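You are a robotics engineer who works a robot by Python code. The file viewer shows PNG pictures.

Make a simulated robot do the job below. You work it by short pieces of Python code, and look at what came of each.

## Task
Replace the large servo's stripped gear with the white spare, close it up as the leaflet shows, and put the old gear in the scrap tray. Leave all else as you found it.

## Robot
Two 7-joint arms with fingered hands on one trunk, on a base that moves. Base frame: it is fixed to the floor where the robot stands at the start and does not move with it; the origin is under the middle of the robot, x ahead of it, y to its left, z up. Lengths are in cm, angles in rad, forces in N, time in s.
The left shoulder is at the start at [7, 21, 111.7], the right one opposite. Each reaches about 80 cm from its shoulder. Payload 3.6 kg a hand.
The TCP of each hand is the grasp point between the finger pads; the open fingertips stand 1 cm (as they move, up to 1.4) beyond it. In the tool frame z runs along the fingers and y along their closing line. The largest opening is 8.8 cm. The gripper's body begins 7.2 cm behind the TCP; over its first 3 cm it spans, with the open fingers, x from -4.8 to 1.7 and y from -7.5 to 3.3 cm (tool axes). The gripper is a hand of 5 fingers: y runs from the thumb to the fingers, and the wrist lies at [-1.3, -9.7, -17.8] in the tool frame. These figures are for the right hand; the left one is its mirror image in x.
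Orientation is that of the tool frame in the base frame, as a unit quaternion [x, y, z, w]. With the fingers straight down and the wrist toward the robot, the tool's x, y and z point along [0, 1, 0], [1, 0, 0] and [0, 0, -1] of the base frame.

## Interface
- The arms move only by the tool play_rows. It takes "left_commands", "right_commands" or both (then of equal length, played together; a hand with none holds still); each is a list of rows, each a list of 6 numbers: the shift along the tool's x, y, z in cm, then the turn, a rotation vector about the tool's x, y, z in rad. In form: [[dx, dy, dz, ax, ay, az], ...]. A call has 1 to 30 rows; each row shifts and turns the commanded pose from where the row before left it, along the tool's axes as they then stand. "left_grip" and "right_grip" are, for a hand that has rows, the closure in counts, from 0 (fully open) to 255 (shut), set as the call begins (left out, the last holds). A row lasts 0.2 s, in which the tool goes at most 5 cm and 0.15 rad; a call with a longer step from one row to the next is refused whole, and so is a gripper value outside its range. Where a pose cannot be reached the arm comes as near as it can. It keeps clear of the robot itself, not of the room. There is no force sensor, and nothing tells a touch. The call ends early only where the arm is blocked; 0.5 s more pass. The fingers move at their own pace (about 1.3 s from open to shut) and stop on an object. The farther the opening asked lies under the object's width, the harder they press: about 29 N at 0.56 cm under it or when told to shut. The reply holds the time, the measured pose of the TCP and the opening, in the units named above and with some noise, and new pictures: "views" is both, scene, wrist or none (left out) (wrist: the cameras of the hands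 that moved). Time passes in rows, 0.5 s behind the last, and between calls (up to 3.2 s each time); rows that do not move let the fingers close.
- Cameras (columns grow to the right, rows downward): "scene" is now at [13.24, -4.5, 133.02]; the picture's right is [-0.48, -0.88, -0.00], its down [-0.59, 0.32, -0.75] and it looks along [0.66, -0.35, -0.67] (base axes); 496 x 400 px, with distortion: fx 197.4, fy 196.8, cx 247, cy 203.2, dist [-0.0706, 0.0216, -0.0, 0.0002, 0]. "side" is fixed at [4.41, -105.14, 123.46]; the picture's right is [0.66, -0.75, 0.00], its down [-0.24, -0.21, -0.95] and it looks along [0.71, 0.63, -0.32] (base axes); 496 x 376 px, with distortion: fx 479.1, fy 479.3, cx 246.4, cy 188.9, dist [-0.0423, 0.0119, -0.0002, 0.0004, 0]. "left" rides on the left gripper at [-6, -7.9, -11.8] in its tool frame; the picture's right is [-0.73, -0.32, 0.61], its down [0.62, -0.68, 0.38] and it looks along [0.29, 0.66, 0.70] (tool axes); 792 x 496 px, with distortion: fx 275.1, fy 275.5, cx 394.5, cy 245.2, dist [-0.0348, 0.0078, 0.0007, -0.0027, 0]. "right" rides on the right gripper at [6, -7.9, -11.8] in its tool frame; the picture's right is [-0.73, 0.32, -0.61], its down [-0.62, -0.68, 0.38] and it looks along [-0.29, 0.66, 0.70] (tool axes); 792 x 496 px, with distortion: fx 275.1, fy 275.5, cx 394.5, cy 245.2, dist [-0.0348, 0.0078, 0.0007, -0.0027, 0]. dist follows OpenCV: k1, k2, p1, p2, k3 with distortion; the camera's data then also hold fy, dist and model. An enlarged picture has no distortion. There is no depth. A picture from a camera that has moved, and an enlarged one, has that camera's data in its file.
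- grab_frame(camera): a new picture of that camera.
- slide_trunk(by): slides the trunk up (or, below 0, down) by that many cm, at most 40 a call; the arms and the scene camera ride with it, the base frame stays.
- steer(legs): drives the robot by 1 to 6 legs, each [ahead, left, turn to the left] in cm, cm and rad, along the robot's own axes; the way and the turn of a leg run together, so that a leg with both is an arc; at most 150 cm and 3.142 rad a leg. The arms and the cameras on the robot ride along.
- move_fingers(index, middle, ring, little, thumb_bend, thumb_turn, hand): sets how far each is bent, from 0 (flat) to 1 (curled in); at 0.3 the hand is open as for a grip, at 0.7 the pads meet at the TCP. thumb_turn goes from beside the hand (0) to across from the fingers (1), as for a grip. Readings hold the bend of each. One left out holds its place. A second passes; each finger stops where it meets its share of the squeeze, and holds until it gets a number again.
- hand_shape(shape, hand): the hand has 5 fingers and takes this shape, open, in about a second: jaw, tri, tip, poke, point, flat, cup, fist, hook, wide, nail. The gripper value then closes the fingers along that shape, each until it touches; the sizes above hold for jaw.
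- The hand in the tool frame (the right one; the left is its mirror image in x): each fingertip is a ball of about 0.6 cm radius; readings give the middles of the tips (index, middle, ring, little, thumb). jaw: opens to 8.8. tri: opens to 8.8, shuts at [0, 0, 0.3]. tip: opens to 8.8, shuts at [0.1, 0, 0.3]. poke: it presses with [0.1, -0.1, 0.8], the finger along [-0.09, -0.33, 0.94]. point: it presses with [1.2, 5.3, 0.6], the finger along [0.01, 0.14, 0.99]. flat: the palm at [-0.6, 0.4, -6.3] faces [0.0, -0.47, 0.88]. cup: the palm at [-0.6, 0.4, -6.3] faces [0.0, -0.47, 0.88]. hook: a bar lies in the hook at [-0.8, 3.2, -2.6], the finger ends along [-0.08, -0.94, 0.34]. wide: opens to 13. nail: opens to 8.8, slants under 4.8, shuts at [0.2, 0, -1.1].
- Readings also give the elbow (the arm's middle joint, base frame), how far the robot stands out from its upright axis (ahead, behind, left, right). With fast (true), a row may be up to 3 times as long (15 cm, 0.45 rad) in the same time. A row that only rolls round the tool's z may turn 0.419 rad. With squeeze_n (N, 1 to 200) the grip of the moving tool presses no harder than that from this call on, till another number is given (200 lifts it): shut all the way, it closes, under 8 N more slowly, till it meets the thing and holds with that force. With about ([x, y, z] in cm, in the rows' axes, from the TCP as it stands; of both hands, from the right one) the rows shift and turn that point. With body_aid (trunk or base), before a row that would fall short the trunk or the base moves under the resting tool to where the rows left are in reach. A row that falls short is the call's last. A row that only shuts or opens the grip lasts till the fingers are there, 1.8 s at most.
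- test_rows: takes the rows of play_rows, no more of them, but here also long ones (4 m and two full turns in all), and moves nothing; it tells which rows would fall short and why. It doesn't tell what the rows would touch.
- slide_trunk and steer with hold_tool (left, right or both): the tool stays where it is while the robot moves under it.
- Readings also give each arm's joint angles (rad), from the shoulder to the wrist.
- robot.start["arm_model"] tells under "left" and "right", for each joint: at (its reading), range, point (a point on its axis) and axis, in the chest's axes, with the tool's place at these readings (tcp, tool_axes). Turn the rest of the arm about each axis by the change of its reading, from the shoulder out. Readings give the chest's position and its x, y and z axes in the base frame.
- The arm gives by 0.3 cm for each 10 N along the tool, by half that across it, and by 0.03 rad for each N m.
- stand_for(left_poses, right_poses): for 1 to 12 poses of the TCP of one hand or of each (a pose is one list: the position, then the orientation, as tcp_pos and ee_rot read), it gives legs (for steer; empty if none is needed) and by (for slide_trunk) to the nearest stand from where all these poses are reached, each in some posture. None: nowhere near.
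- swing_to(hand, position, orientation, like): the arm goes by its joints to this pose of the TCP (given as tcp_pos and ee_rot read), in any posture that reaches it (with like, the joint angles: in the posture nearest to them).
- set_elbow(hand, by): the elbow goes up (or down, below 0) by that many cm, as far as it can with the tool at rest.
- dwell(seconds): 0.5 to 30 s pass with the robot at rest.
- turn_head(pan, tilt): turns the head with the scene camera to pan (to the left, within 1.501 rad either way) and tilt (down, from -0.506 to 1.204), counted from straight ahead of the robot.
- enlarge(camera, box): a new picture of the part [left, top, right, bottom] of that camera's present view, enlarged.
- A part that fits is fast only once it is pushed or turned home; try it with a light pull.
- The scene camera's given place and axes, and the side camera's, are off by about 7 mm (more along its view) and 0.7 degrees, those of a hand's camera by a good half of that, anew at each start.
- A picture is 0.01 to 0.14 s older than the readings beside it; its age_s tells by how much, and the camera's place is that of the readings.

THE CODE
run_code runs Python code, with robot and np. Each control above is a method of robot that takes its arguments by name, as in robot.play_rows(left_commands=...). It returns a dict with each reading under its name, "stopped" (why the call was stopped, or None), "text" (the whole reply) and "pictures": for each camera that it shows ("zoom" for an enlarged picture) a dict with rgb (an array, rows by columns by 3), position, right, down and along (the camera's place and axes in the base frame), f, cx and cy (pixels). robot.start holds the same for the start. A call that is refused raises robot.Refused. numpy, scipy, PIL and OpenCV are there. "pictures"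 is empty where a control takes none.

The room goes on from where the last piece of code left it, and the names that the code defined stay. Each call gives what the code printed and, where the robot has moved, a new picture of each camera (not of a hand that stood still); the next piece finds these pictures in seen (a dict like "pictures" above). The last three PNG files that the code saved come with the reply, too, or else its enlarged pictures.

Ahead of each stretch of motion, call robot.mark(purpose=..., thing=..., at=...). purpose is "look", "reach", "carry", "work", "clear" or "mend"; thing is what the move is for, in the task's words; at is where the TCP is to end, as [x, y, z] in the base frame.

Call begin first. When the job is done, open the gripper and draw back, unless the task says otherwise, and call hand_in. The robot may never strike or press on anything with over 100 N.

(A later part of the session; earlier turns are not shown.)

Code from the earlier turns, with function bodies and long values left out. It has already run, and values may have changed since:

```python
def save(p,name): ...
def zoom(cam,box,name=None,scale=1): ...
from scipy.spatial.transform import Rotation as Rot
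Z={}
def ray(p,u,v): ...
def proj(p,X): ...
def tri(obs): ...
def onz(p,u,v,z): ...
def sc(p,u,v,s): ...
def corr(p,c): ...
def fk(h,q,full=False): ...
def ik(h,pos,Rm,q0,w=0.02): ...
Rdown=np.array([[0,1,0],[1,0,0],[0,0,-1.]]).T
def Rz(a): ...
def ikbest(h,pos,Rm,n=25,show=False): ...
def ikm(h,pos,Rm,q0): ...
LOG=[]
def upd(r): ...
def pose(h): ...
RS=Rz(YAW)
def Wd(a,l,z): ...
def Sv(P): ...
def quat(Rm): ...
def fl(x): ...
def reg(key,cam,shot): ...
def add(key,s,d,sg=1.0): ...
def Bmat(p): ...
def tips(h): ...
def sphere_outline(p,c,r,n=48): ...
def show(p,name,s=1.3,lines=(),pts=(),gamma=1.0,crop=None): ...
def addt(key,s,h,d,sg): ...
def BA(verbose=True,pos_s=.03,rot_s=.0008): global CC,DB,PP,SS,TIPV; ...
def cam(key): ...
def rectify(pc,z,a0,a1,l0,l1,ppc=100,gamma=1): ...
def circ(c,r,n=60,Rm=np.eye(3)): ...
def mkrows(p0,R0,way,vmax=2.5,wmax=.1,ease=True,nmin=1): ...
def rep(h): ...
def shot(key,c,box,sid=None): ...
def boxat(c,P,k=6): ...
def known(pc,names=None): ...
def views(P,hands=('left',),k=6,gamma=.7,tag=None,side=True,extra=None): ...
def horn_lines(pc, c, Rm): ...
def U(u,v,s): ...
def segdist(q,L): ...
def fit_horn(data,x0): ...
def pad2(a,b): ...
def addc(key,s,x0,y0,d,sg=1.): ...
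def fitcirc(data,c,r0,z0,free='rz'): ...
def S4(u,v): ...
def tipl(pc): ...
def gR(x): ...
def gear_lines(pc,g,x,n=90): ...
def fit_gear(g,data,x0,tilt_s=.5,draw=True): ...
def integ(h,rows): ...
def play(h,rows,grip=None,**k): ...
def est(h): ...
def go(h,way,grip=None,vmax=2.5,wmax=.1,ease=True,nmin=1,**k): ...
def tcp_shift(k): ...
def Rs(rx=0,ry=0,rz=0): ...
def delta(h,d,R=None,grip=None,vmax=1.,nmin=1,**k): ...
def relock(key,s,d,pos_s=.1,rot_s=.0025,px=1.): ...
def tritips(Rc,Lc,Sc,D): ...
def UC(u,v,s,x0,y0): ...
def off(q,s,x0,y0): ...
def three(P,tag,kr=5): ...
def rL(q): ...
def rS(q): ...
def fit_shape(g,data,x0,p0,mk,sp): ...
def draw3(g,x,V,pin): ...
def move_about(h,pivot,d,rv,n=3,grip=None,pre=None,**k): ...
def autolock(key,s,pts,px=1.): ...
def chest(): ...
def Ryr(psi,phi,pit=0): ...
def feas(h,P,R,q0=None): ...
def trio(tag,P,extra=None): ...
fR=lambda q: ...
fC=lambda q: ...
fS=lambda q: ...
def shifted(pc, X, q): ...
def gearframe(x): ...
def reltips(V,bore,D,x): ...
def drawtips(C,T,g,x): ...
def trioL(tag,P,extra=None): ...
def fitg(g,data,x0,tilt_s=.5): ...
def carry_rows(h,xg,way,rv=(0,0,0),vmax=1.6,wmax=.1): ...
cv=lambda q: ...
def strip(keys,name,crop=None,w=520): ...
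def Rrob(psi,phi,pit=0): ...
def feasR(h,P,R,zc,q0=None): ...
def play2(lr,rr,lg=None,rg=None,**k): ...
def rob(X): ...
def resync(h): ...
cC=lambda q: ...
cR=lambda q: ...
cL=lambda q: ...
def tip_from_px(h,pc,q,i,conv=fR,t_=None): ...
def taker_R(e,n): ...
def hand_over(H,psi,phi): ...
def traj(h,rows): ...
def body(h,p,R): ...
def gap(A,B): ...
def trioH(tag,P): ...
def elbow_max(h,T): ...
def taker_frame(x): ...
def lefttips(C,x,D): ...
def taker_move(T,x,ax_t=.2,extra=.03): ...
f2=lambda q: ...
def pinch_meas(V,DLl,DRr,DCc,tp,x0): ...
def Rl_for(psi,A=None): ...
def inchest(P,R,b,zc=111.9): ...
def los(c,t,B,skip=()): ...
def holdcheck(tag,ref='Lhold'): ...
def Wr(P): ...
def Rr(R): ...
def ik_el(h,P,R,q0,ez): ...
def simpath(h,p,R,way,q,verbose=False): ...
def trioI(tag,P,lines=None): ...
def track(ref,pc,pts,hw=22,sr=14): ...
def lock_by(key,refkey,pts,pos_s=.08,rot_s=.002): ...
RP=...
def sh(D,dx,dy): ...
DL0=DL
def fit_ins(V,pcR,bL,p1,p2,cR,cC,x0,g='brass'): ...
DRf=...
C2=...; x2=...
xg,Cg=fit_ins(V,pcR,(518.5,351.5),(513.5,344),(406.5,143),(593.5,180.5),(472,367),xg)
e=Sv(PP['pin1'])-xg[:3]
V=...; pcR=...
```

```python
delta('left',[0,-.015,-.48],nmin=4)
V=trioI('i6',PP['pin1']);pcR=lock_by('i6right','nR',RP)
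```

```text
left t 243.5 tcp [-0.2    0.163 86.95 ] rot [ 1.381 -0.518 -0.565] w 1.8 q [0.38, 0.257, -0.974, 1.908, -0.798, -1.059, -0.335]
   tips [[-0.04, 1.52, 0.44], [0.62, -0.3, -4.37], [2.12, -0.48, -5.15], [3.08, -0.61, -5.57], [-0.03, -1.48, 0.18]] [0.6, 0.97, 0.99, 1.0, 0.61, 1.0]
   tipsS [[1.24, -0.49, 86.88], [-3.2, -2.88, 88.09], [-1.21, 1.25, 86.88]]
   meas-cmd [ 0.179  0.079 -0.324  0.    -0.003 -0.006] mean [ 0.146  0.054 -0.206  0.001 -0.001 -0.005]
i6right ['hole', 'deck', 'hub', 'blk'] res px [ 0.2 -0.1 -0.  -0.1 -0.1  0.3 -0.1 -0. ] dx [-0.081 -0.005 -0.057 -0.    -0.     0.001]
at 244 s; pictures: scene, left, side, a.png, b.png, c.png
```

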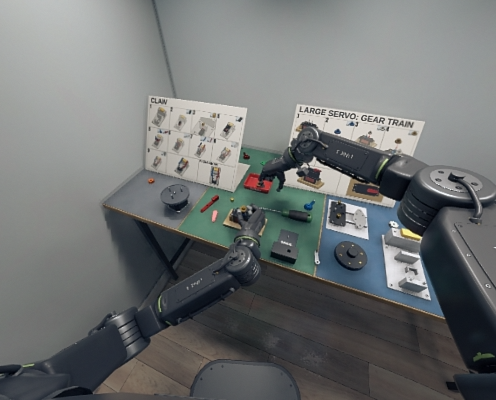

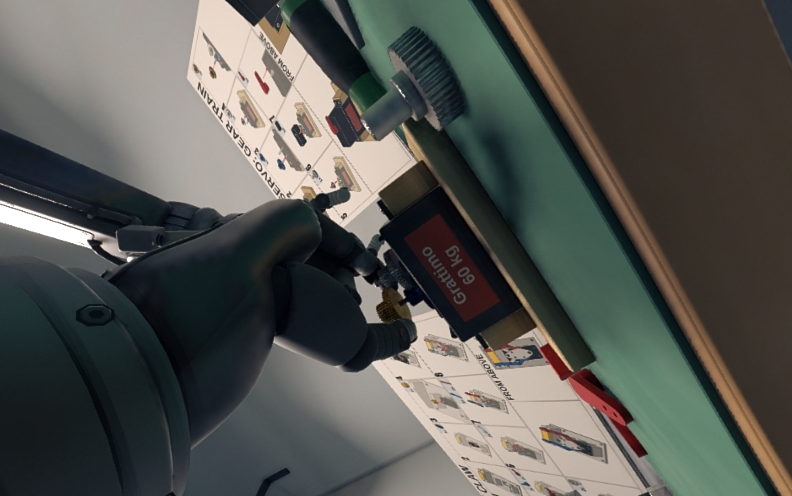

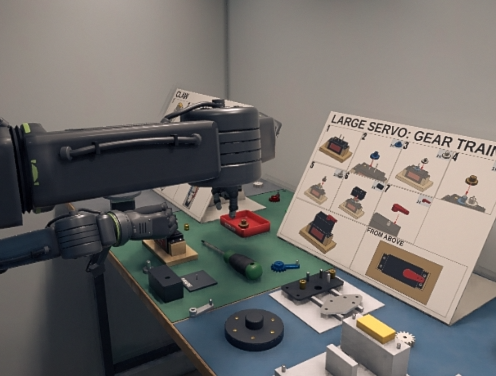

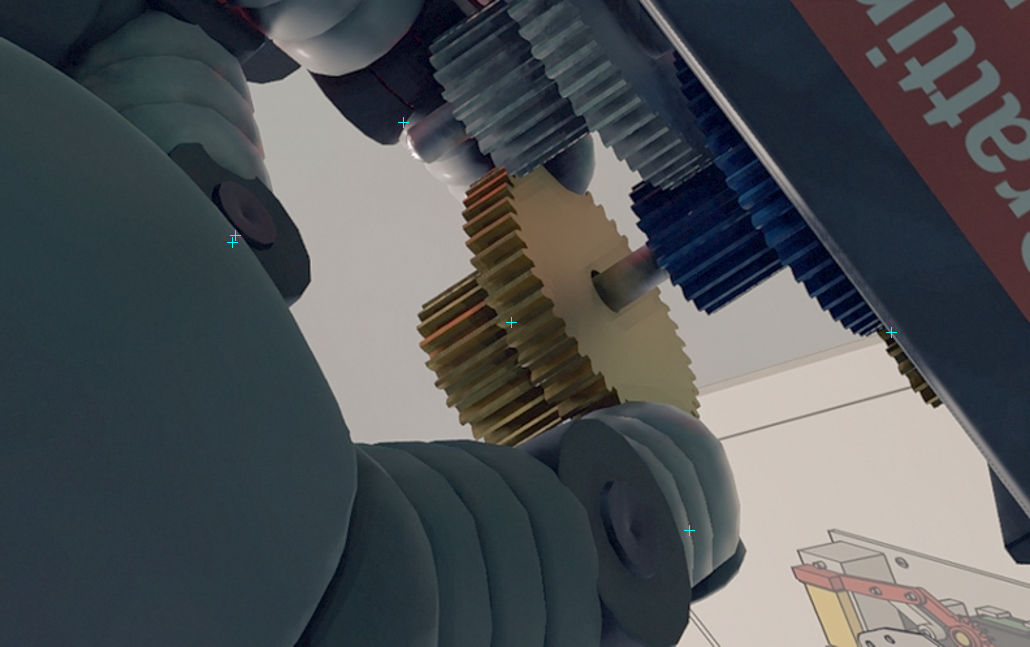

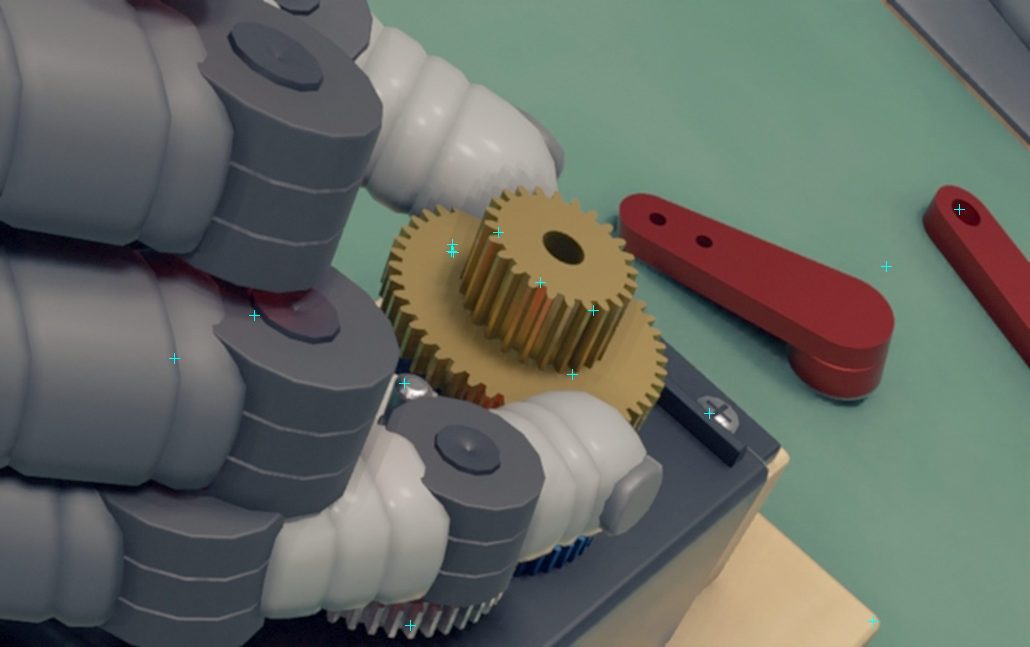

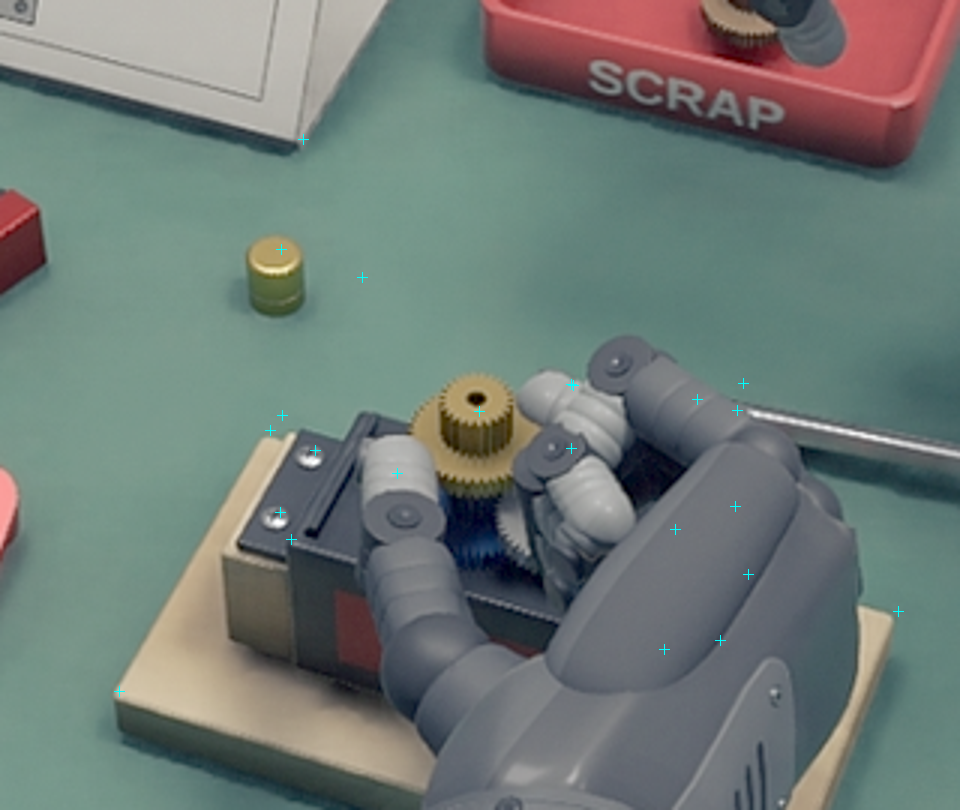

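```python
robot.mark(purpose='clear',thing='brass gear',at=fl(est('left')[0]))
play('left',[[0,0,0,0,0,0]],grip=160)
V=trioI('i7',PP['pin1']);pcR=lock_by('i7right','nR',RP)
xs=np.array([-.046,.28,86.06,0,0])
show(pcR,'b.png',1.3,gamma=.7,lines=gear_lines(pcR,'brass',xs).values(),pts=[proj(pcR,PP['pin1'])])
```

```text
left t 245.0 tcp [-0.207  0.15  86.94 ] rot [ 1.381 -0.516 -0.567] w 3.11 q [0.38, 0.257, -0.974, 1.908, -0.798, -1.059, -0.335]
   tips [[0.02, 2.21, 0.36], [0.63, -0.32, -4.08], [2.04, -0.59, -4.75], [3.09, -0.7, -5.3], [0.03, -2.29, 0.22]] [0.54, 0.93, 0.96, 0.97, 0.55, 1.0]
   tipsS [[1.71, -1.0, 86.94], [-3.03, -2.67, 88.06], [-1.81, 1.8, 86.92]]
   meas-cmd [ 0.172  0.067 -0.334  0.002 -0.001 -0.005] mean [ 0.149  0.056 -0.222  0.001 -0.001 -0.005]
i7right ['hole', 'deck', 'hub', 'blk'] res px [ 0.1 -0.1 -0.1  0.1  0.1  0.1 -0.1 -0.1] dx [-0.094  0.011 -0.036 -0.     0.     0.001]
at 245 s; pictures: scene, left, side, a.png, c.png, b.png
```

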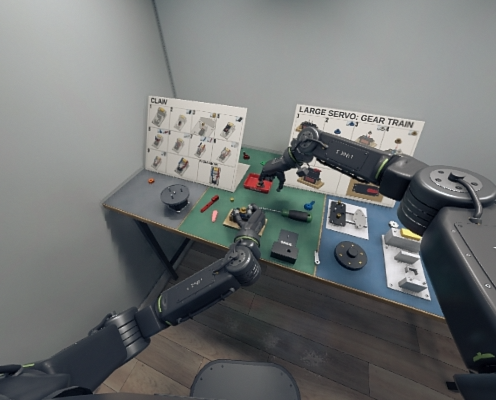

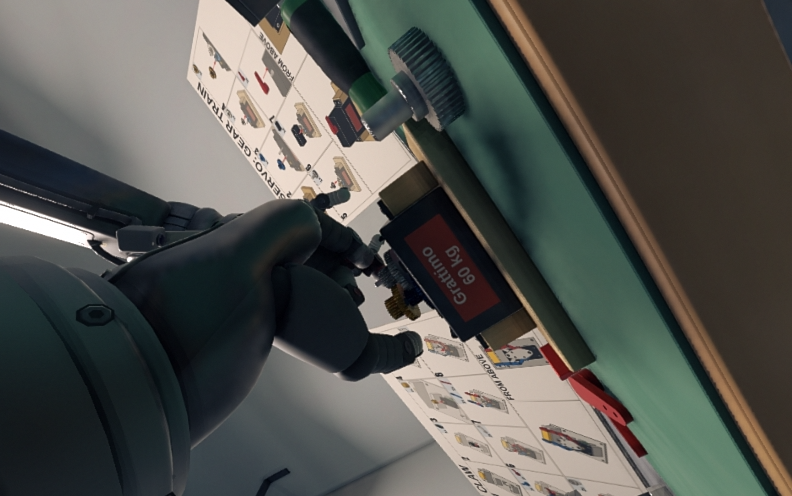

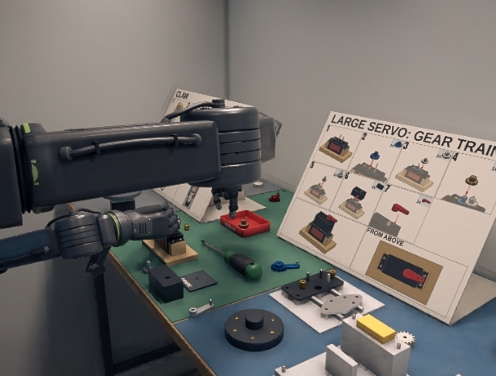

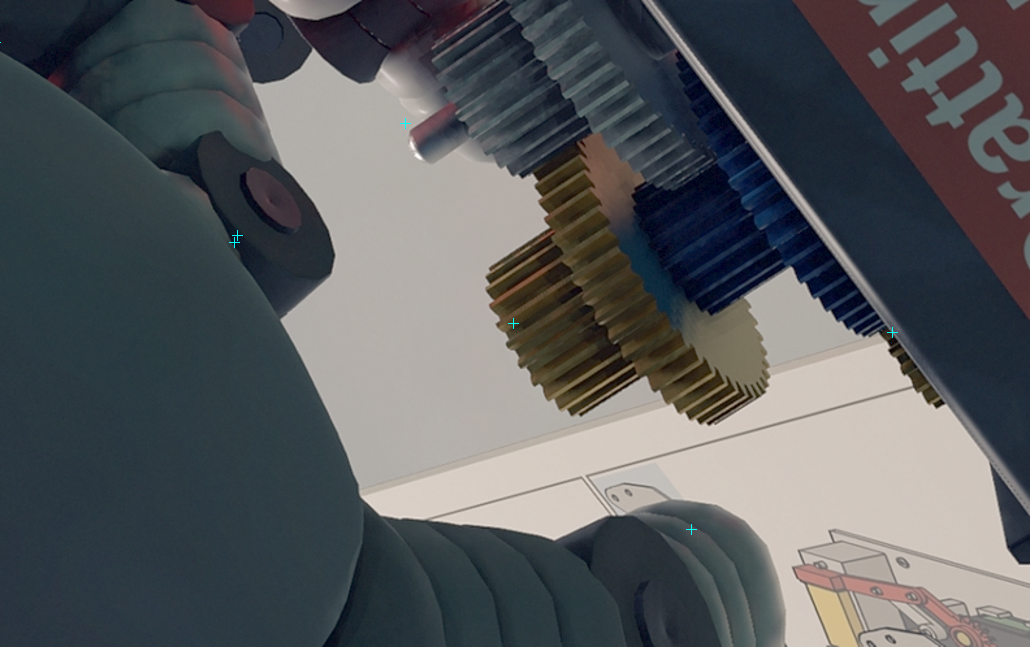

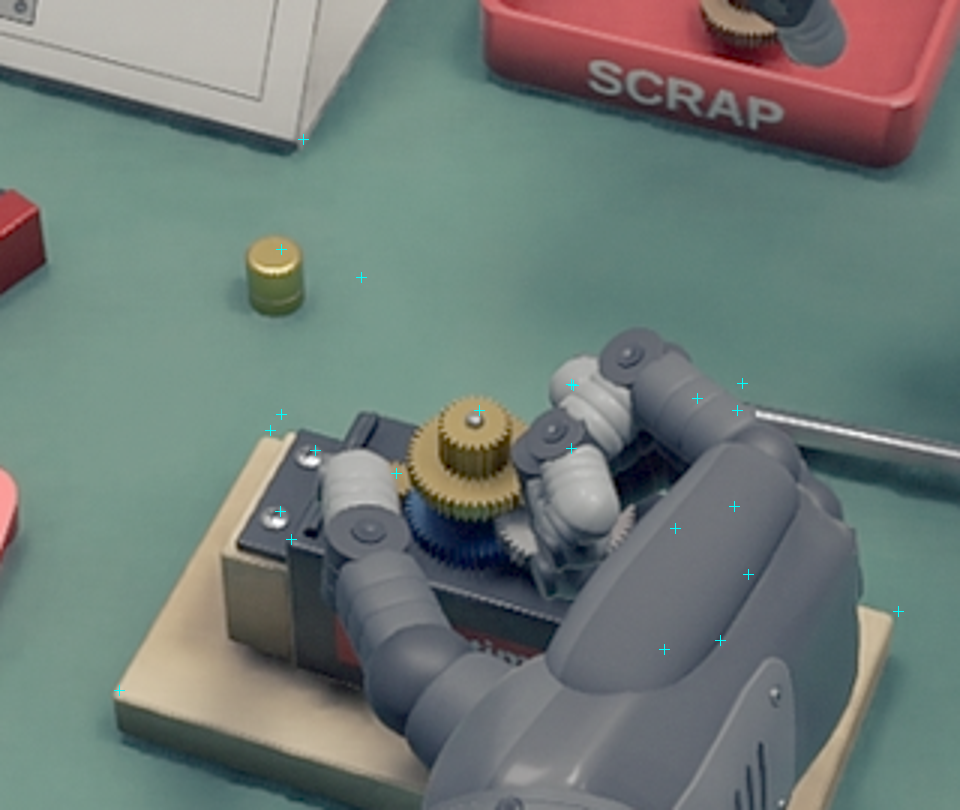

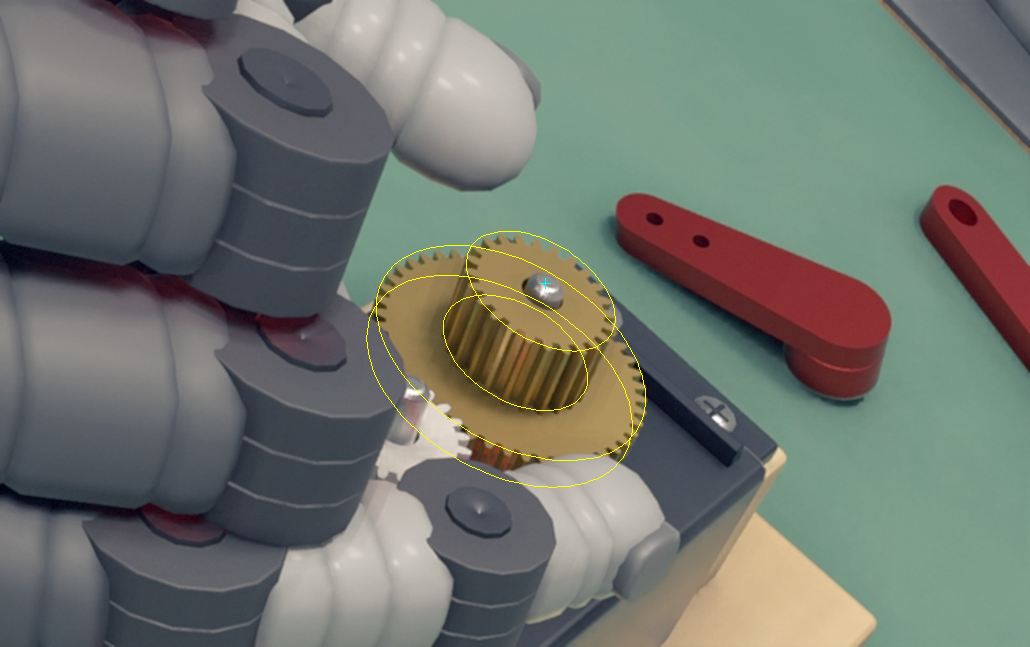

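```python
for i,l in enumerate(LOG):
    if 'left_tcp_pos' in l and l['time']<75:
        P=Sv(np.array(l['left_tcp_pos']))
        if (abs(P[0]+7.2)<1.5 and abs(P[1]+6.4)<1.5) or (abs(P[0])<1 and abs(P[1]+1.4)<1 and 88<P[2]<93):
            print(i,l['time'],P.round(2),Rot.from_matrix(RS.T@Rot.from_quat(l['left_ee_rot']).as_matrix()@Rdown.T).as_rotvec().round(2),l['left_shape'],l['left_grip_width'],np.array(l['left_fingertips'])[[0,1,4]].tolist(),l['left_joint angles'])
PO=Wd(-7.2,-6.4,80.8)
pc=shot('oL','left',boxat('left',PO,3));show(pc,'a.png',1.3,gamma=.7,lines=gear_lines(pc,'out',np.array([-7.2,-6.4,79.87,0,0])).values())
pc=shot('oR','right',boxat('right',PO,5));show(pc,'b.png',1.3,gamma=.7,lines=gear_lines(pc,'out',np.array([-7.2,-6.4,79.87,0,0])).values())
pc=shot('oS','side',boxat('side',PO,6));show(pc,'c.png',2,gamma=.7,lines=gear_lines(pc,'out',np.array([-7.2,-6.4,79.87,0,0])).values())
```

```text
3 10.2 [-0.13 -1.79 92.03] [-0.  0.  0.] tri 2.99 [[-0.73, 2.18, 0.31], [0.7, 2.13, 0.29], [0.01, -2.28, 0.27]] [1.93, 0.11, -2.021, 1.73, 1.182, -1.164, 1.766]
4 11.5 [-0.09 -1.68 89.24] [ 0.  0. -0.] tri 2.99 [[-0.73, 2.18, 0.31], [0.7, 2.13, 0.29], [0.01, -2.28, 0.27]] [1.874, 0.101, -2.051, 1.716, 1.121, -1.143, 1.791]
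5 12.9 [-0.13 -1.68 89.21] [ 0.  0. -0.] tri 0.89 [[-0.8, 0.97, 0.24], [0.82, 1.0, 0.29], [0.0, -1.06, 0.17]] [1.874, 0.101, -2.051, 1.717, 1.119, -1.143, 1.792]
6 14.4 [-0.02 -1.6  89.77] [ 0.   -0.   -0.01] tri 0.68 [[-0.66, 1.03, 0.48], [0.85, 0.89, 0.33], [-0.08, -0.99, 0.19]] [1.881, 0.105, -2.046, 1.723, 1.117, -1.148, 1.792]
7 16.0 [-0.13 -1.63 90.84] [ 0.   -0.   -0.01] tri 0.85 [[-0.66, 1.03, 0.48], [0.85, 0.89, 0.33], [-0.01, -1.1, 0.2]] [1.901, 0.115, -2.028, 1.733, 1.14, -1.161, 1.777]
8 16.9 [-0.12 -1.63 90.84] [ 0.   -0.   -0.01] tri 0.85 [[-0.66, 1.03, 0.48], [0.85, 0.89, 0.33], [-0.01, -1.1, 0.2]] [1.901, 0.115, -2.028, 1.733, 1.14, -1.161, 1.777]
at 245 s; pictures: a.png, b.png, c.png
```

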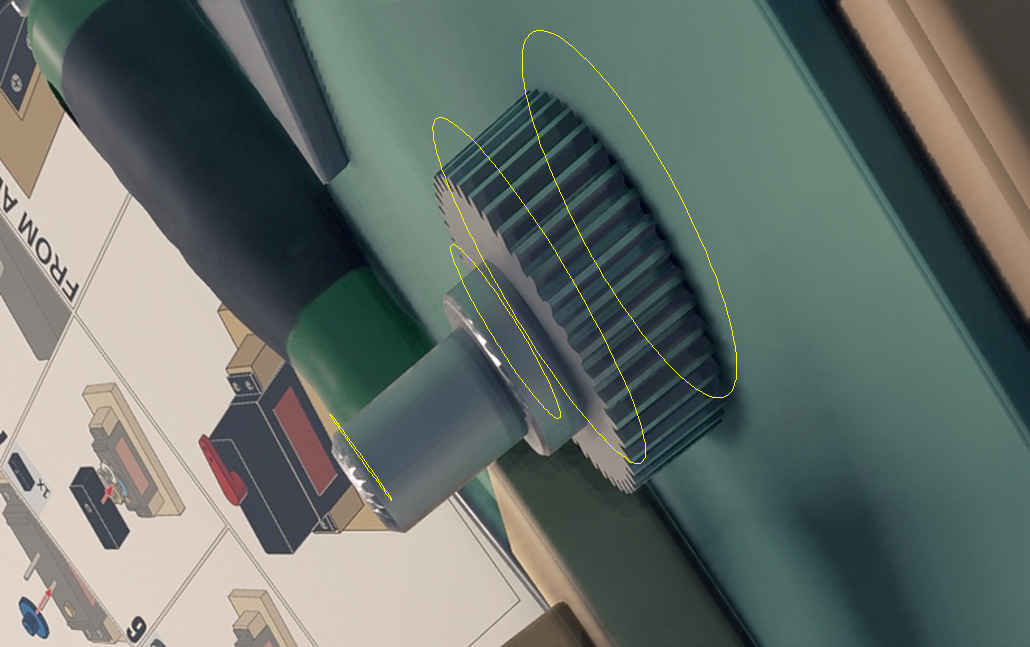

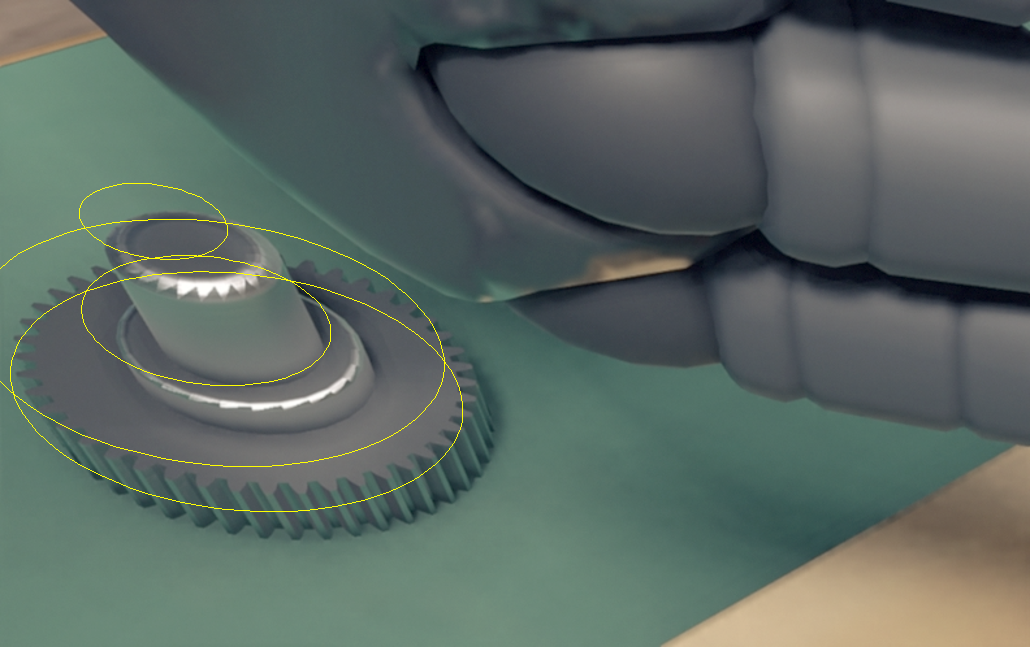

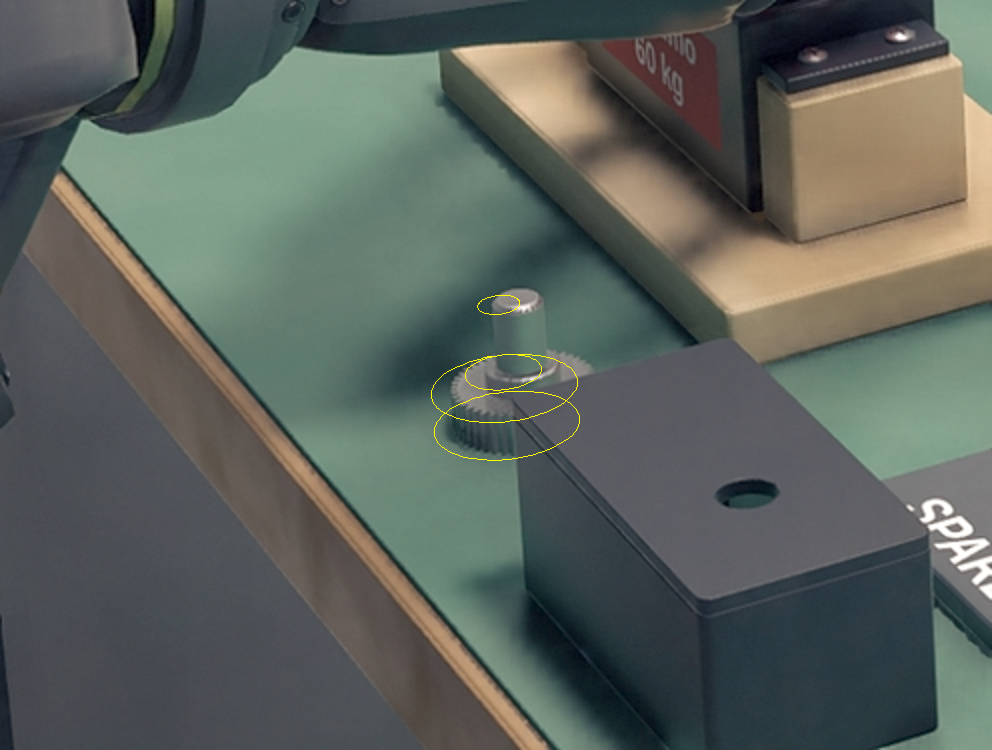

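```python
for i,l in enumerate(LOG):
    if 'left_tcp_pos' in l and 20<l['time']<110:
        P=Sv(np.array(l['left_tcp_pos']))
        print(i,l['time'],P.round(2).tolist(),Rot.from_matrix(RS.T@Rot.from_quat(l['left_ee_rot']).as_matrix()@Rdown.T).as_rotvec().round(2).tolist(),l['left_shape'],l['left_grip_width'],np.array(l['left_fingertips'])[[0,1,4]].tolist())
SS['oR']=SS['i7right'].copy()
DLo={'wt':[(436,178),(440,215),(580,450),(628,492),(633,478)],'wb':[(540,90),(590,130),(650,215),(700,320),(724,400)],'ct':[(447,295),(545,455)]}
DRo={'c':(183,240),'wt':[(17,350),(30,305),(70,275),(60,410),(150,458),(280,482),(400,462),(470,400),(455,345),(330,263)],'wb':[(300,538),(400,523),(480,470),(175,520)]}
xo,Co=fitg('out',[(cam('oL'),fR,DLo,{},.2,2.),(cam('oR'),fR,DRo,{},.05,2.),(cam('oS'),f2,{'c':(518,299)},{},.1,1.5)],np.array([-6.85,-6.35,79.87,0,0]),tilt_s=.003)
for pc,nm,s in zip(Co,'abc',(1.3,1.3,2)): show(pc,nm+'.png',s,gamma=.7,lines=gear_lines(pc,'out',xo).values())
```

```text
9 22.4 [1.51, 15.93, 85.9] [-0.0, 0.0, -1.07] tri 0.84 [[-0.76, 0.99, 0.28], [0.74, 0.88, 0.24], [-0.01, -1.11, 0.31]]
10 23.6 [1.51, 15.91, 85.91] [-0.0, 0.0, -1.07] tri 0.84 [[-0.76, 0.99, 0.28], [0.74, 0.88, 0.24], [-0.01, -1.11, 0.31]]
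11 25.7 [1.54, 15.94, 85.9] [-0.0, 0.0, -1.07] tri 0.78 [[-0.76, 0.99, 0.28], [0.74, 0.88, 0.24], [-0.2, -1.07, 0.28]]
12 27.0 [1.54, 15.94, 85.88] [-0.0, 0.0, -1.07] tri 0.84 [[-0.76, 0.99, 0.28], [0.74, 0.88, 0.24], [-0.13, -1.05, 0.21]]
13 28.8 [1.51, 15.94, 85.91] [-0.0, 0.0, -1.07] tri 0.82 [[-0.66, 0.95, 0.37], [0.63, 0.97, 0.27], [0.01, -1.07, 0.16]]
14 32.1 [1.51, 15.89, 85.91] [-0.0, 0.0, -1.07] tri 0.83 [[-0.66, 0.95, 0.37], [0.63, 0.97, 0.27], [0.01, -1.07, 0.16]]
15 32.8 [1.51, 15.88, 85.91] [-0.0, 0.0, -1.07] tri 0.83 [[-0.66, 0.95, 0.37], [0.63, 0.97, 0.27], [0.01, -1.07, 0.16]]
16 34.3 [1.51, 15.89, 85.91] [-0.0, 0.0, -1.07] tri 0.83 [[-0.66, 0.95, 0.37], [0.63, 0.97, 0.27], [0.01, -1.07, 0.16]]
17 37.0 [1.52, 15.94, 85.9] [-0.0, 0.0, -1.07] tri 0.83 [[-0.66, 0.95, 0.37], [0.63, 0.97, 0.27], [0.01, -1.07, 0.16]]
18 38.5 [1.51, 15.93, 85.91] [-0.0, 0.0, -1.07] tri 0.83 [[-0.66, 0.95, 0.37], [0.63, 0.97, 0.27], [0.01, -1.07, 0.16]]
19 39.8 [1.52, 15.9, 85.9] [-0.0, 0.0, -1.07] tri 0.83 [[-0.66, 0.95, 0.37], [0.63, 0.97, 0.27], [0.01, -1.07, 0.16]]
20 41.6 [1.51, 15.94, 85.9] [-0.0, 0.0, -1.07] tri 0.83 [[-0.66, 0.95, 0.37], [0.63, 0.97, 0.27], [0.01, -1.07, 0.16]]
21 44.0 [1.51, 15.91, 85.91] [-0.0, 0.0, -1.07] tri 0.83 [[-0.66, 0.95, 0.37], [0.63, 0.97, 0.27], [0.01, -1.07, 0.16]]
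22 44.8 [1.5, 15.92, 85.92] [-0.0, 0.0, -1.07] tri 0.83 [[-0.66, 0.95, 0.37], [0.63, 0.97, 0.27], [0.01, -1.07, 0.16]]
23 46.4 [1.51, 15.92, 85.91] [-0.0, 0.0, -1.07] tri 0.83 [[-0.66, 0.95, 0.37], [0.63, 0.97, 0.27], [0.01, -1.07, 0.16]]
24 48.7 [1.51, 15.94, 85.91] [-0.0, 0.0, -1.07] tri 0.83 [[-0.66, 0.95, 0.37], [0.63, 0.97, 0.27], [0.01, -1.07, 0.16]]
25 50.0 [1.51, 15.94, 85.91] [-0.0, 0.0, -1.07] tri 0.83 [[-0.66, 0.95, 0.37], [0.63, 0.97, 0.27], [0.01, -1.07, 0.16]]
26 51.0 [1.52, 15.95, 85.92] [-0.0, 0.0, -1.07] tri 0.83 [[-0.66, 0.95, 0.37], [0.63, 0.97, 0.27], [0.01, -1.07, 0.16]]
27 52.0 [1.51, 15.95, 85.9] [-0.0, 0.0, -1.07] tri 0.83 [[-0.66, 0.95, 0.37], [0.63, 0.97, 0.27], [0.01, -1.07, 0.16]]
28 53.1 [1.52, 15.97, 85.9] [-0.0, 0.0, -1.07] tri 0.83 [[-0.66, 0.95, 0.37], [0.63, 0.97, 0.27], [0.01, -1.07, 0.16]]
29 55.3 [1.52, 15.96, 85.9] [-0.0, 0.0, -1.07] tri 0.83 [[-0.66, 0.95, 0.37], [0.63, 0.97, 0.27], [0.01, -1.07, 0.16]]
30 58.1 [1.52, 15.96, 85.9] [-0.0, 0.0, -1.07] tri 0.83 [[-0.66, 0.95, 0.37], [0.63, 0.97, 0.27], [0.01, -1.07, 0.16]]
31 58.7 [1.52, 15.96, 85.9] [-0.0, 0.0, -1.07] tri 0.83 [[-0.66, 0.95, 0.37], [0.63, 0.97, 0.27], [0.01, -1.07, 0.16]]
32 60.5 [1.53, 15.95, 85.9] [-0.0, 0.0, -1.07] tri 0.83 [[-0.66, 0.95, 0.37], [0.63, 0.97, 0.27], [0.01, -1.07, 0.16]]
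33 61.7 [1.53, 15.95, 85.89] [-0.0, 0.0, -1.07] tri 0.83 [[-0.66, 0.95, 0.37], [0.63, 0.97, 0.27], [0.01, -1.07, 0.16]]
34 63.2 [1.52, 15.96, 85.9] [-0.0, 0.0, -1.07] tri 0.83 [[-0.66, 0.95, 0.37], [0.63, 0.97, 0.27], [0.01, -1.07, 0.16]]
35 67.9 [1.53, 15.95, 85.9] [-0.0, 0.0, -1.07] tri 0.83 [[-0.66, 0.95, 0.37], [0.63, 0.97, 0.27], [0.01, -1.07, 0.16]]
36 69.6 [1.53, 15.95, 85.89] [-0.0, 0.0, -1.07] tri 0.83 [[-0.66, 0.95, 0.37], [0.63, 0.97, 0.27], [0.01, -1.07, 0.16]]
37 71.4 [1.53, 15.95, 85.89] [-0.0, 0.0, -1.07] tri 0.83 [[-0.66, 0.95, 0.37], [0.63, 0.97, 0.27], [0.01, -1.07, 0.16]]
38 73.1 [1.52, 15.96, 85.9] [-0.0, 0.0, -1.07] tri 0.83 [[-0.66, 0.95, 0.37], [0.63, 0.97, 0.27], [0.01, -1.07, 0.16]]
39 76.4 [1.52, 15.96, 85.9] [-0.0, 0.0, -1.07] tri 0.83 [[-0.66, 0.95, 0.37], [0.63, 0.97, 0.27], [0.01, -1.07, 0.16]]
40 78.0 [1.53, 15.94, 85.9] [-0.0, 0.0, -1.07] tri 0.83 [[-0.66, 0.95, 0.37], [0.63, 0.97, 0.27], [0.01, -1.07, 0.16]]
41 79.7 [1.52, 15.93, 85.9] [-0.0, 0.0, -1.07] tri 0.83 [[-0.66, 0.95, 0.37], [0.63, 0.97, 0.27], [0.01, -1.07, 0.16]]
42 81.5 [1.51, 15.96, 85.9] [-0.0, 0.0, -1.07] tri 0.83 [[-0.66, 0.95, 0.37], [0.63, 0.97, 0.27], [0.01, -1.07, 0.16]]
43 85.4 [1.59, 16.04, 86.1] [-0.0, 0.0, -1.07] tri 0.83 [[-0.66, 0.95, 0.37], [0.63, 0.97, 0.27], [0.01, -1.07, 0.16]]
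44 86.6 [1.59, 16.03, 86.11] [-0.0, 0.0, -1.07] tri 0.83 [[-0.66, 0.95, 0.37], [0.63, 0.97, 0.27], [0.01, -1.07, 0.16]]
45 88.3 [1.59, 16.04, 86.11] [-0.0, 0.0, -1.07] tri 0.83 [[-0.66, 0.95, 0.37], [0.63, 0.97, 0.27], [0.01, -1.07, 0.16]]
46 93.0 [1.54, 16.17, 85.97] [-0.0, 0.0, -1.07] tri 0.83 [[-0.66, 0.95, 0.37], [0.63, 0.97, 0.27], [0.01, -1.07, 0.16]]
47 94.6 [1.54, 16.18, 85.97] [-0.0, 0.0, -1.07] tri 0.83 [[-0.66, 0.95, 0.37], [0.63, 0.97, 0.27], [0.01, -1.07, 0.16]]
48 95.9 [1.55, 16.19, 85.96] [-0.0, 0.0, -1.07] tri 0.83 [[-0.66, 0.95, 0.37], [0.63, 0.97, 0.27], [0.01, -1.07, 0.16]]
49 97.2 [1.53, 16.16, 85.99] [0.0, 0.0, -1.07] tri 0.83 [[-0.66, 0.95, 0.37], [0.63, 0.97, 0.27], [0.01, -1.07, 0.16]]
50 98.6 [1.54, 16.17, 85.97] [-0.0, 0.0, -1.07] tri 0.83 [[-0.66, 0.95, 0.37], [0.63, 0.97, 0.27], [0.01, -1.07, 0.16]]
51 102.1 [1.55, 16.22, 85.96] [-0.0, 0.0, -1.07] tri 0.83 [[-0.66, 0.95, 0.37], [0.63, 0.97, 0.27], [0.01, -1.07, 0.16]]
52 103.3 [1.55, 16.22, 85.97] [-0.0, 0.0, -1.07] tri 0.83 [[-0.66, 0.95, 0.37], [0.63, 0.97, 0.27], [0.01, -1.07, 0.16]]
53 104.0 [1.55, 16.21, 85.96] [-0.0, 0.0, -1.07] tri 0.83 [[-0.66, 0.95, 0.37], [0.63, 0.97, 0.27], [0.01, -1.07, 0.16]]
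54 105.0 [1.57, 16.22, 85.95] [-0.0, 0.0, -1.07] tri 0.83 [[-0.66, 0.95, 0.37], [0.63, 0.97, 0.27], [0.01, -1.07, 0.16]]
55 106.6 [1.55, 16.21, 85.96] [-0.0, 0.0, -1.07] tri 0.83 [[-0.66, 0.95, 0.37], [0.63, 0.97, 0.27], [0.01, -1.07, 0.16]]
56 107.5 [1.48, 16.06, 86.04] [-0.0, 0.0, -1.07] tri 0.83 [[-0.66, 0.95, 0.37], [0.63, 0.97, 0.27], [0.01, -1.07, 0.16]]
57 109.4 [1.5, 16.04, 86.03] [-0.0, 0.0, -1.07] tri 0.83 [[-0.66, 0.95, 0.37], [0.63, 0.97, 0.27], [0.01, -1.07, 0.16]]
out bottom [-6.935 -6.48  79.881] tilt [ 0.001 -0.024] rms 1.93 sd [0.068 0.059 0.089 0.003 0.009] 
 cam shifts [[-0.05, -0.17, -0.11], [0.02, 0.01, 0.02], [-0.08, -0.0, -0.04]]
at 245 s; pictures: a.png, b.png, c.png
```

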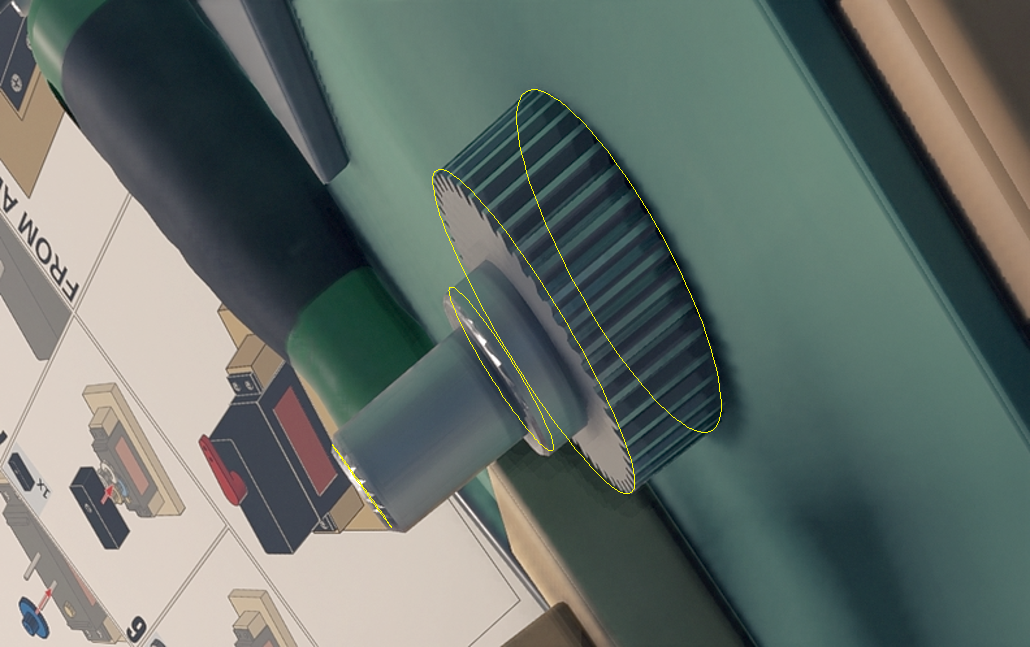

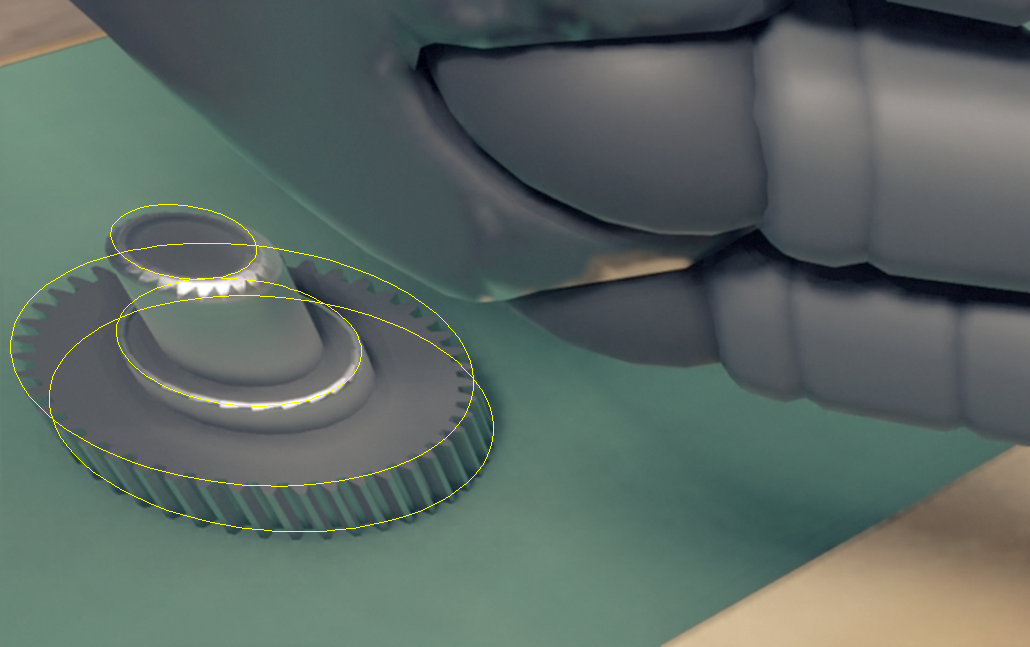

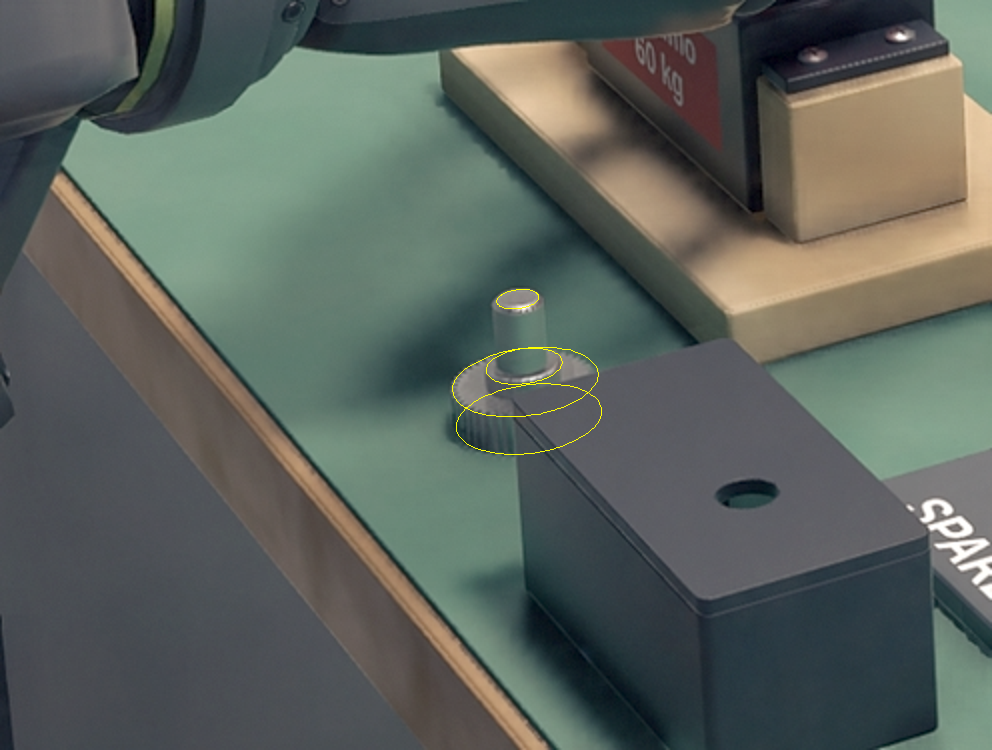

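```python
for i,l in enumerate(LOG):
    if 'right_tcp_pos' in l and 20<l['time']<66:
        P=Sv(np.array(l['right_tcp_pos']))
        print(i,l['time'],P.round(2).tolist(),Rot.from_matrix(RS.T@Rot.from_quat(l['right_ee_rot']).as_matrix()@Rdown.T).as_rotvec().round(2).tolist(),l['right_shape'],l['right_grip_width'],np.array(l['right_fingertips'])[[0,1,4]].tolist())
print([k for k in Z.keys()][:120])
```

```text
9 22.4 [-0.1, -0.39, 90.92] [-0.01, 0.01, 0.0] tri 5.47 [[0.69, 3.28, 0.38], [-0.62, 3.29, 0.35], [0.0, -3.3, 0.34]]
10 23.6 [-0.09, -0.32, 87.23] [0.0, -0.0, -0.01] tri 5.47 [[0.69, 3.28, 0.38], [-0.62, 3.29, 0.35], [0.0, -3.3, 0.34]]
11 25.7 [-0.05, -0.3, 87.21] [0.0, -0.0, -0.01] tri 2.89 [[0.75, 2.1, 0.34], [-0.8, 2.19, 0.3], [0.0, -2.16, 0.17]]
12 27.0 [0.08, -0.21, 88.08] [0.0, -0.0, -0.0] tri 2.82 [[0.75, 2.1, 0.34], [-0.79, 2.09, 0.35], [-0.01, -2.15, 0.27]]
13 28.8 [-0.2, -0.51, 92.31] [0.0, -0.0, 0.0] tri 2.85 [[0.84, 2.1, 0.39], [-0.8, 2.07, 0.27], [0.01, -2.22, 0.2]]
14 32.1 [-6.93, -15.05, 82.73] [0.0, -0.0, -0.01] tri 2.85 [[0.84, 2.1, 0.39], [-0.8, 2.07, 0.27], [0.14, -2.17, 0.23]]
15 32.8 [-6.98, -14.96, 82.33] [0.0, -0.0, -0.01] tri 2.85 [[0.84, 2.1, 0.39], [-0.8, 2.07, 0.27], [0.14, -2.17, 0.23]]
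16 34.3 [-6.99, -14.95, 82.32] [0.0, -0.0, -0.01] tri 4.51 [[0.85, 2.86, 0.45], [-0.7, 2.81, 0.33], [0.04, -2.99, 0.34]]
17 37.0 [0.0, -1.37, 92.16] [0.0, 0.0, -0.0] tri 4.42 [[0.8, 2.79, 0.45], [-0.62, 2.83, 0.31], [0.04, -2.99, 0.34]]
18 38.5 [-0.25, -1.36, 88.43] [0.0, -0.0, -0.0] tri 1.82 [[0.73, 1.59, 0.46], [-0.69, 1.63, 0.28], [0.0, -1.69, 0.3]]
19 39.8 [-0.17, -1.5, 88.49] [0.0, -0.0, -0.0] tri 0.1 [[0.73, 0.94, 0.4], [-0.8, 0.58, 0.3], [-0.07, -0.48, 0.17]]
20 41.6 [-0.2, -1.4, 90.15] [0.0, -0.0, -0.0] tri 0.02 [[0.72, 0.76, 0.44], [-0.9, 0.41, 0.41], [-0.07, -0.49, 0.33]]
21 44.0 [-7.27, -6.61, 82.34] [-0.0, 0.01, 0.0] tri 0.02 [[0.72, 0.76, 0.44], [-0.9, 0.41, 0.41], [-0.07, -0.49, 0.33]]
22 44.8 [-7.12, -6.54, 81.95] [0.0, 0.0, 0.0] tri 0.02 [[0.72, 0.76, 0.44], [-0.87, 0.4, 0.28], [-0.03, -0.52, 0.31]]
23 46.4 [-7.21, -6.55, 81.78] [0.0, 0.01, 0.0] tri 2.63 [[0.74, 1.88, 0.41], [-0.75, 1.91, 0.36], [0.01, -1.94, 0.13]]
24 48.7 [0.01, 0.38, 89.87] [-0.0, 0.0, 0.0] tri 2.62 [[0.74, 1.88, 0.41], [-0.75, 1.91, 0.36], [0.01, -1.94, 0.13]]
25 50.0 [-0.28, 0.3, 87.51] [-0.0, -0.06, 0.0] tri 2.21 [[0.69, 1.73, 0.24], [-0.66, 1.73, 0.28], [0.0, -1.8, 0.33]]
26 51.0 [-0.17, 0.34, 87.13] [-0.0, -0.06, 0.0] tri 2.21 [[0.69, 1.73, 0.24], [-0.66, 1.73, 0.28], [0.0, -1.8, 0.33]]
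27 52.0 [-0.25, 0.28, 87.34] [-0.0, -0.06, 0.0] tri 1.35 [[0.83, 0.87, 0.38], [-0.74, 1.36, 0.39], [-0.01, -1.55, 0.23]]
28 53.1 [-0.21, 0.31, 87.34] [-0.0, -0.06, 0.0] tri 1.15 [[0.7, 0.94, 0.38], [-0.73, 1.02, 0.22], [-0.05, -1.03, 0.1]]
29 55.3 [-0.19, 0.24, 89.55] [-0.0, -0.06, 0.0] tri 0.01 [[0.77, 0.21, 0.25], [-0.7, 0.13, 0.27], [0.01, -0.47, 0.13]]
30 58.1 [-0.25, 0.35, 86.67] [0.0, -0.03, -0.01] tri 3.54 [[0.69, 2.36, 0.27], [-0.72, 2.43, 0.28], [0.0, -2.47, 0.2]]
31 58.7 [-0.3, 0.22, 86.4] [0.0, -0.03, -0.0] tri 3.54 [[0.69, 2.36, 0.27], [-0.72, 2.43, 0.28], [0.0, -2.47, 0.2]]
32 60.5 [-0.26, 0.2, 86.37] [0.0, -0.03, -0.01] tri 1.75 [[0.78, 1.52, 0.27], [-0.75, 1.39, 0.33], [0.01, -1.36, 0.18]]
33 61.7 [-0.06, 0.27, 86.76] [0.0, -0.03, -0.01] tri 1.76 [[0.72, 1.37, 0.25], [-0.77, 1.28, 0.33], [0.01, -1.36, 0.18]]
34 63.2 [-0.1, 0.33, 88.79] [-0.0, -0.03, -0.01] tri 0.0 [[0.73, 0.84, 0.41], [-0.78, 0.38, 0.42], [-0.01, -0.66, 0.31]]
['L0', 'R0', 'S0', 'C0', 'R1', 'L1', 'S1', 'Ssp', 'Rsp', 'R2', 'R2b', 'R2c', 'Sfull', 'Lfull', 'L3', 'R3', 'C3', 'L3b', 'R3b', 'L3c', 'Sf', 'Cf', 'Lf1', 'Lf2', 'Rf1', 'Rf2', 'Sh', 'Rh', 'L4', 'R4', 'S4', 'R4b', 'L4b', 'Sf2', 'hgleft', 'hgright', 'hgside', 'Sref', 'h1left', 'h1right', 'h1side', 'h2r', 'h2s', 'R5', 'L5', 'L5b', 'R5b', 'S5', 'cgright', 'cgleft', 'cgside', 'Scl', 'c1right', 'c1left', 'c1side', 'c2right', 'c2left', 'c2side', 'covhold', 'c3right', 'c3scene', 'c3side', 'C6', 'L6', 'R6', 'L6b', 'S6', 'o0right', 'o0left', 'o0side', 'o1right', 'o1left', 'o1side', 'o2right', 'o2left', 'o2side', 'o3right', 'o3left', 'o3side', 'R7', 'R8', 'L8', 'b0right', 'b0left', 'b0side', 'b1right', 'b1left', 'b1side', 'b2right', 'b2left', 'b2side', 'b3right', 'b3left', 'b3side', 'b4right', 'b4left', 'b4side', 'b5right', 'b5left', 'b5side', 'b6right',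 'b6left', 'b6side', 'F1s', 'F1c', 'F2s', 'F2c', 'F2l', 'n0right', 'n0left', 'n0side', 'n1right', 'n1left', 'n1side', 'n2right', 'n2left', 'n2side', 'n3right', 'n3left', 'n3side']
at 245 s; pictures: none, as the robot has not moved
```

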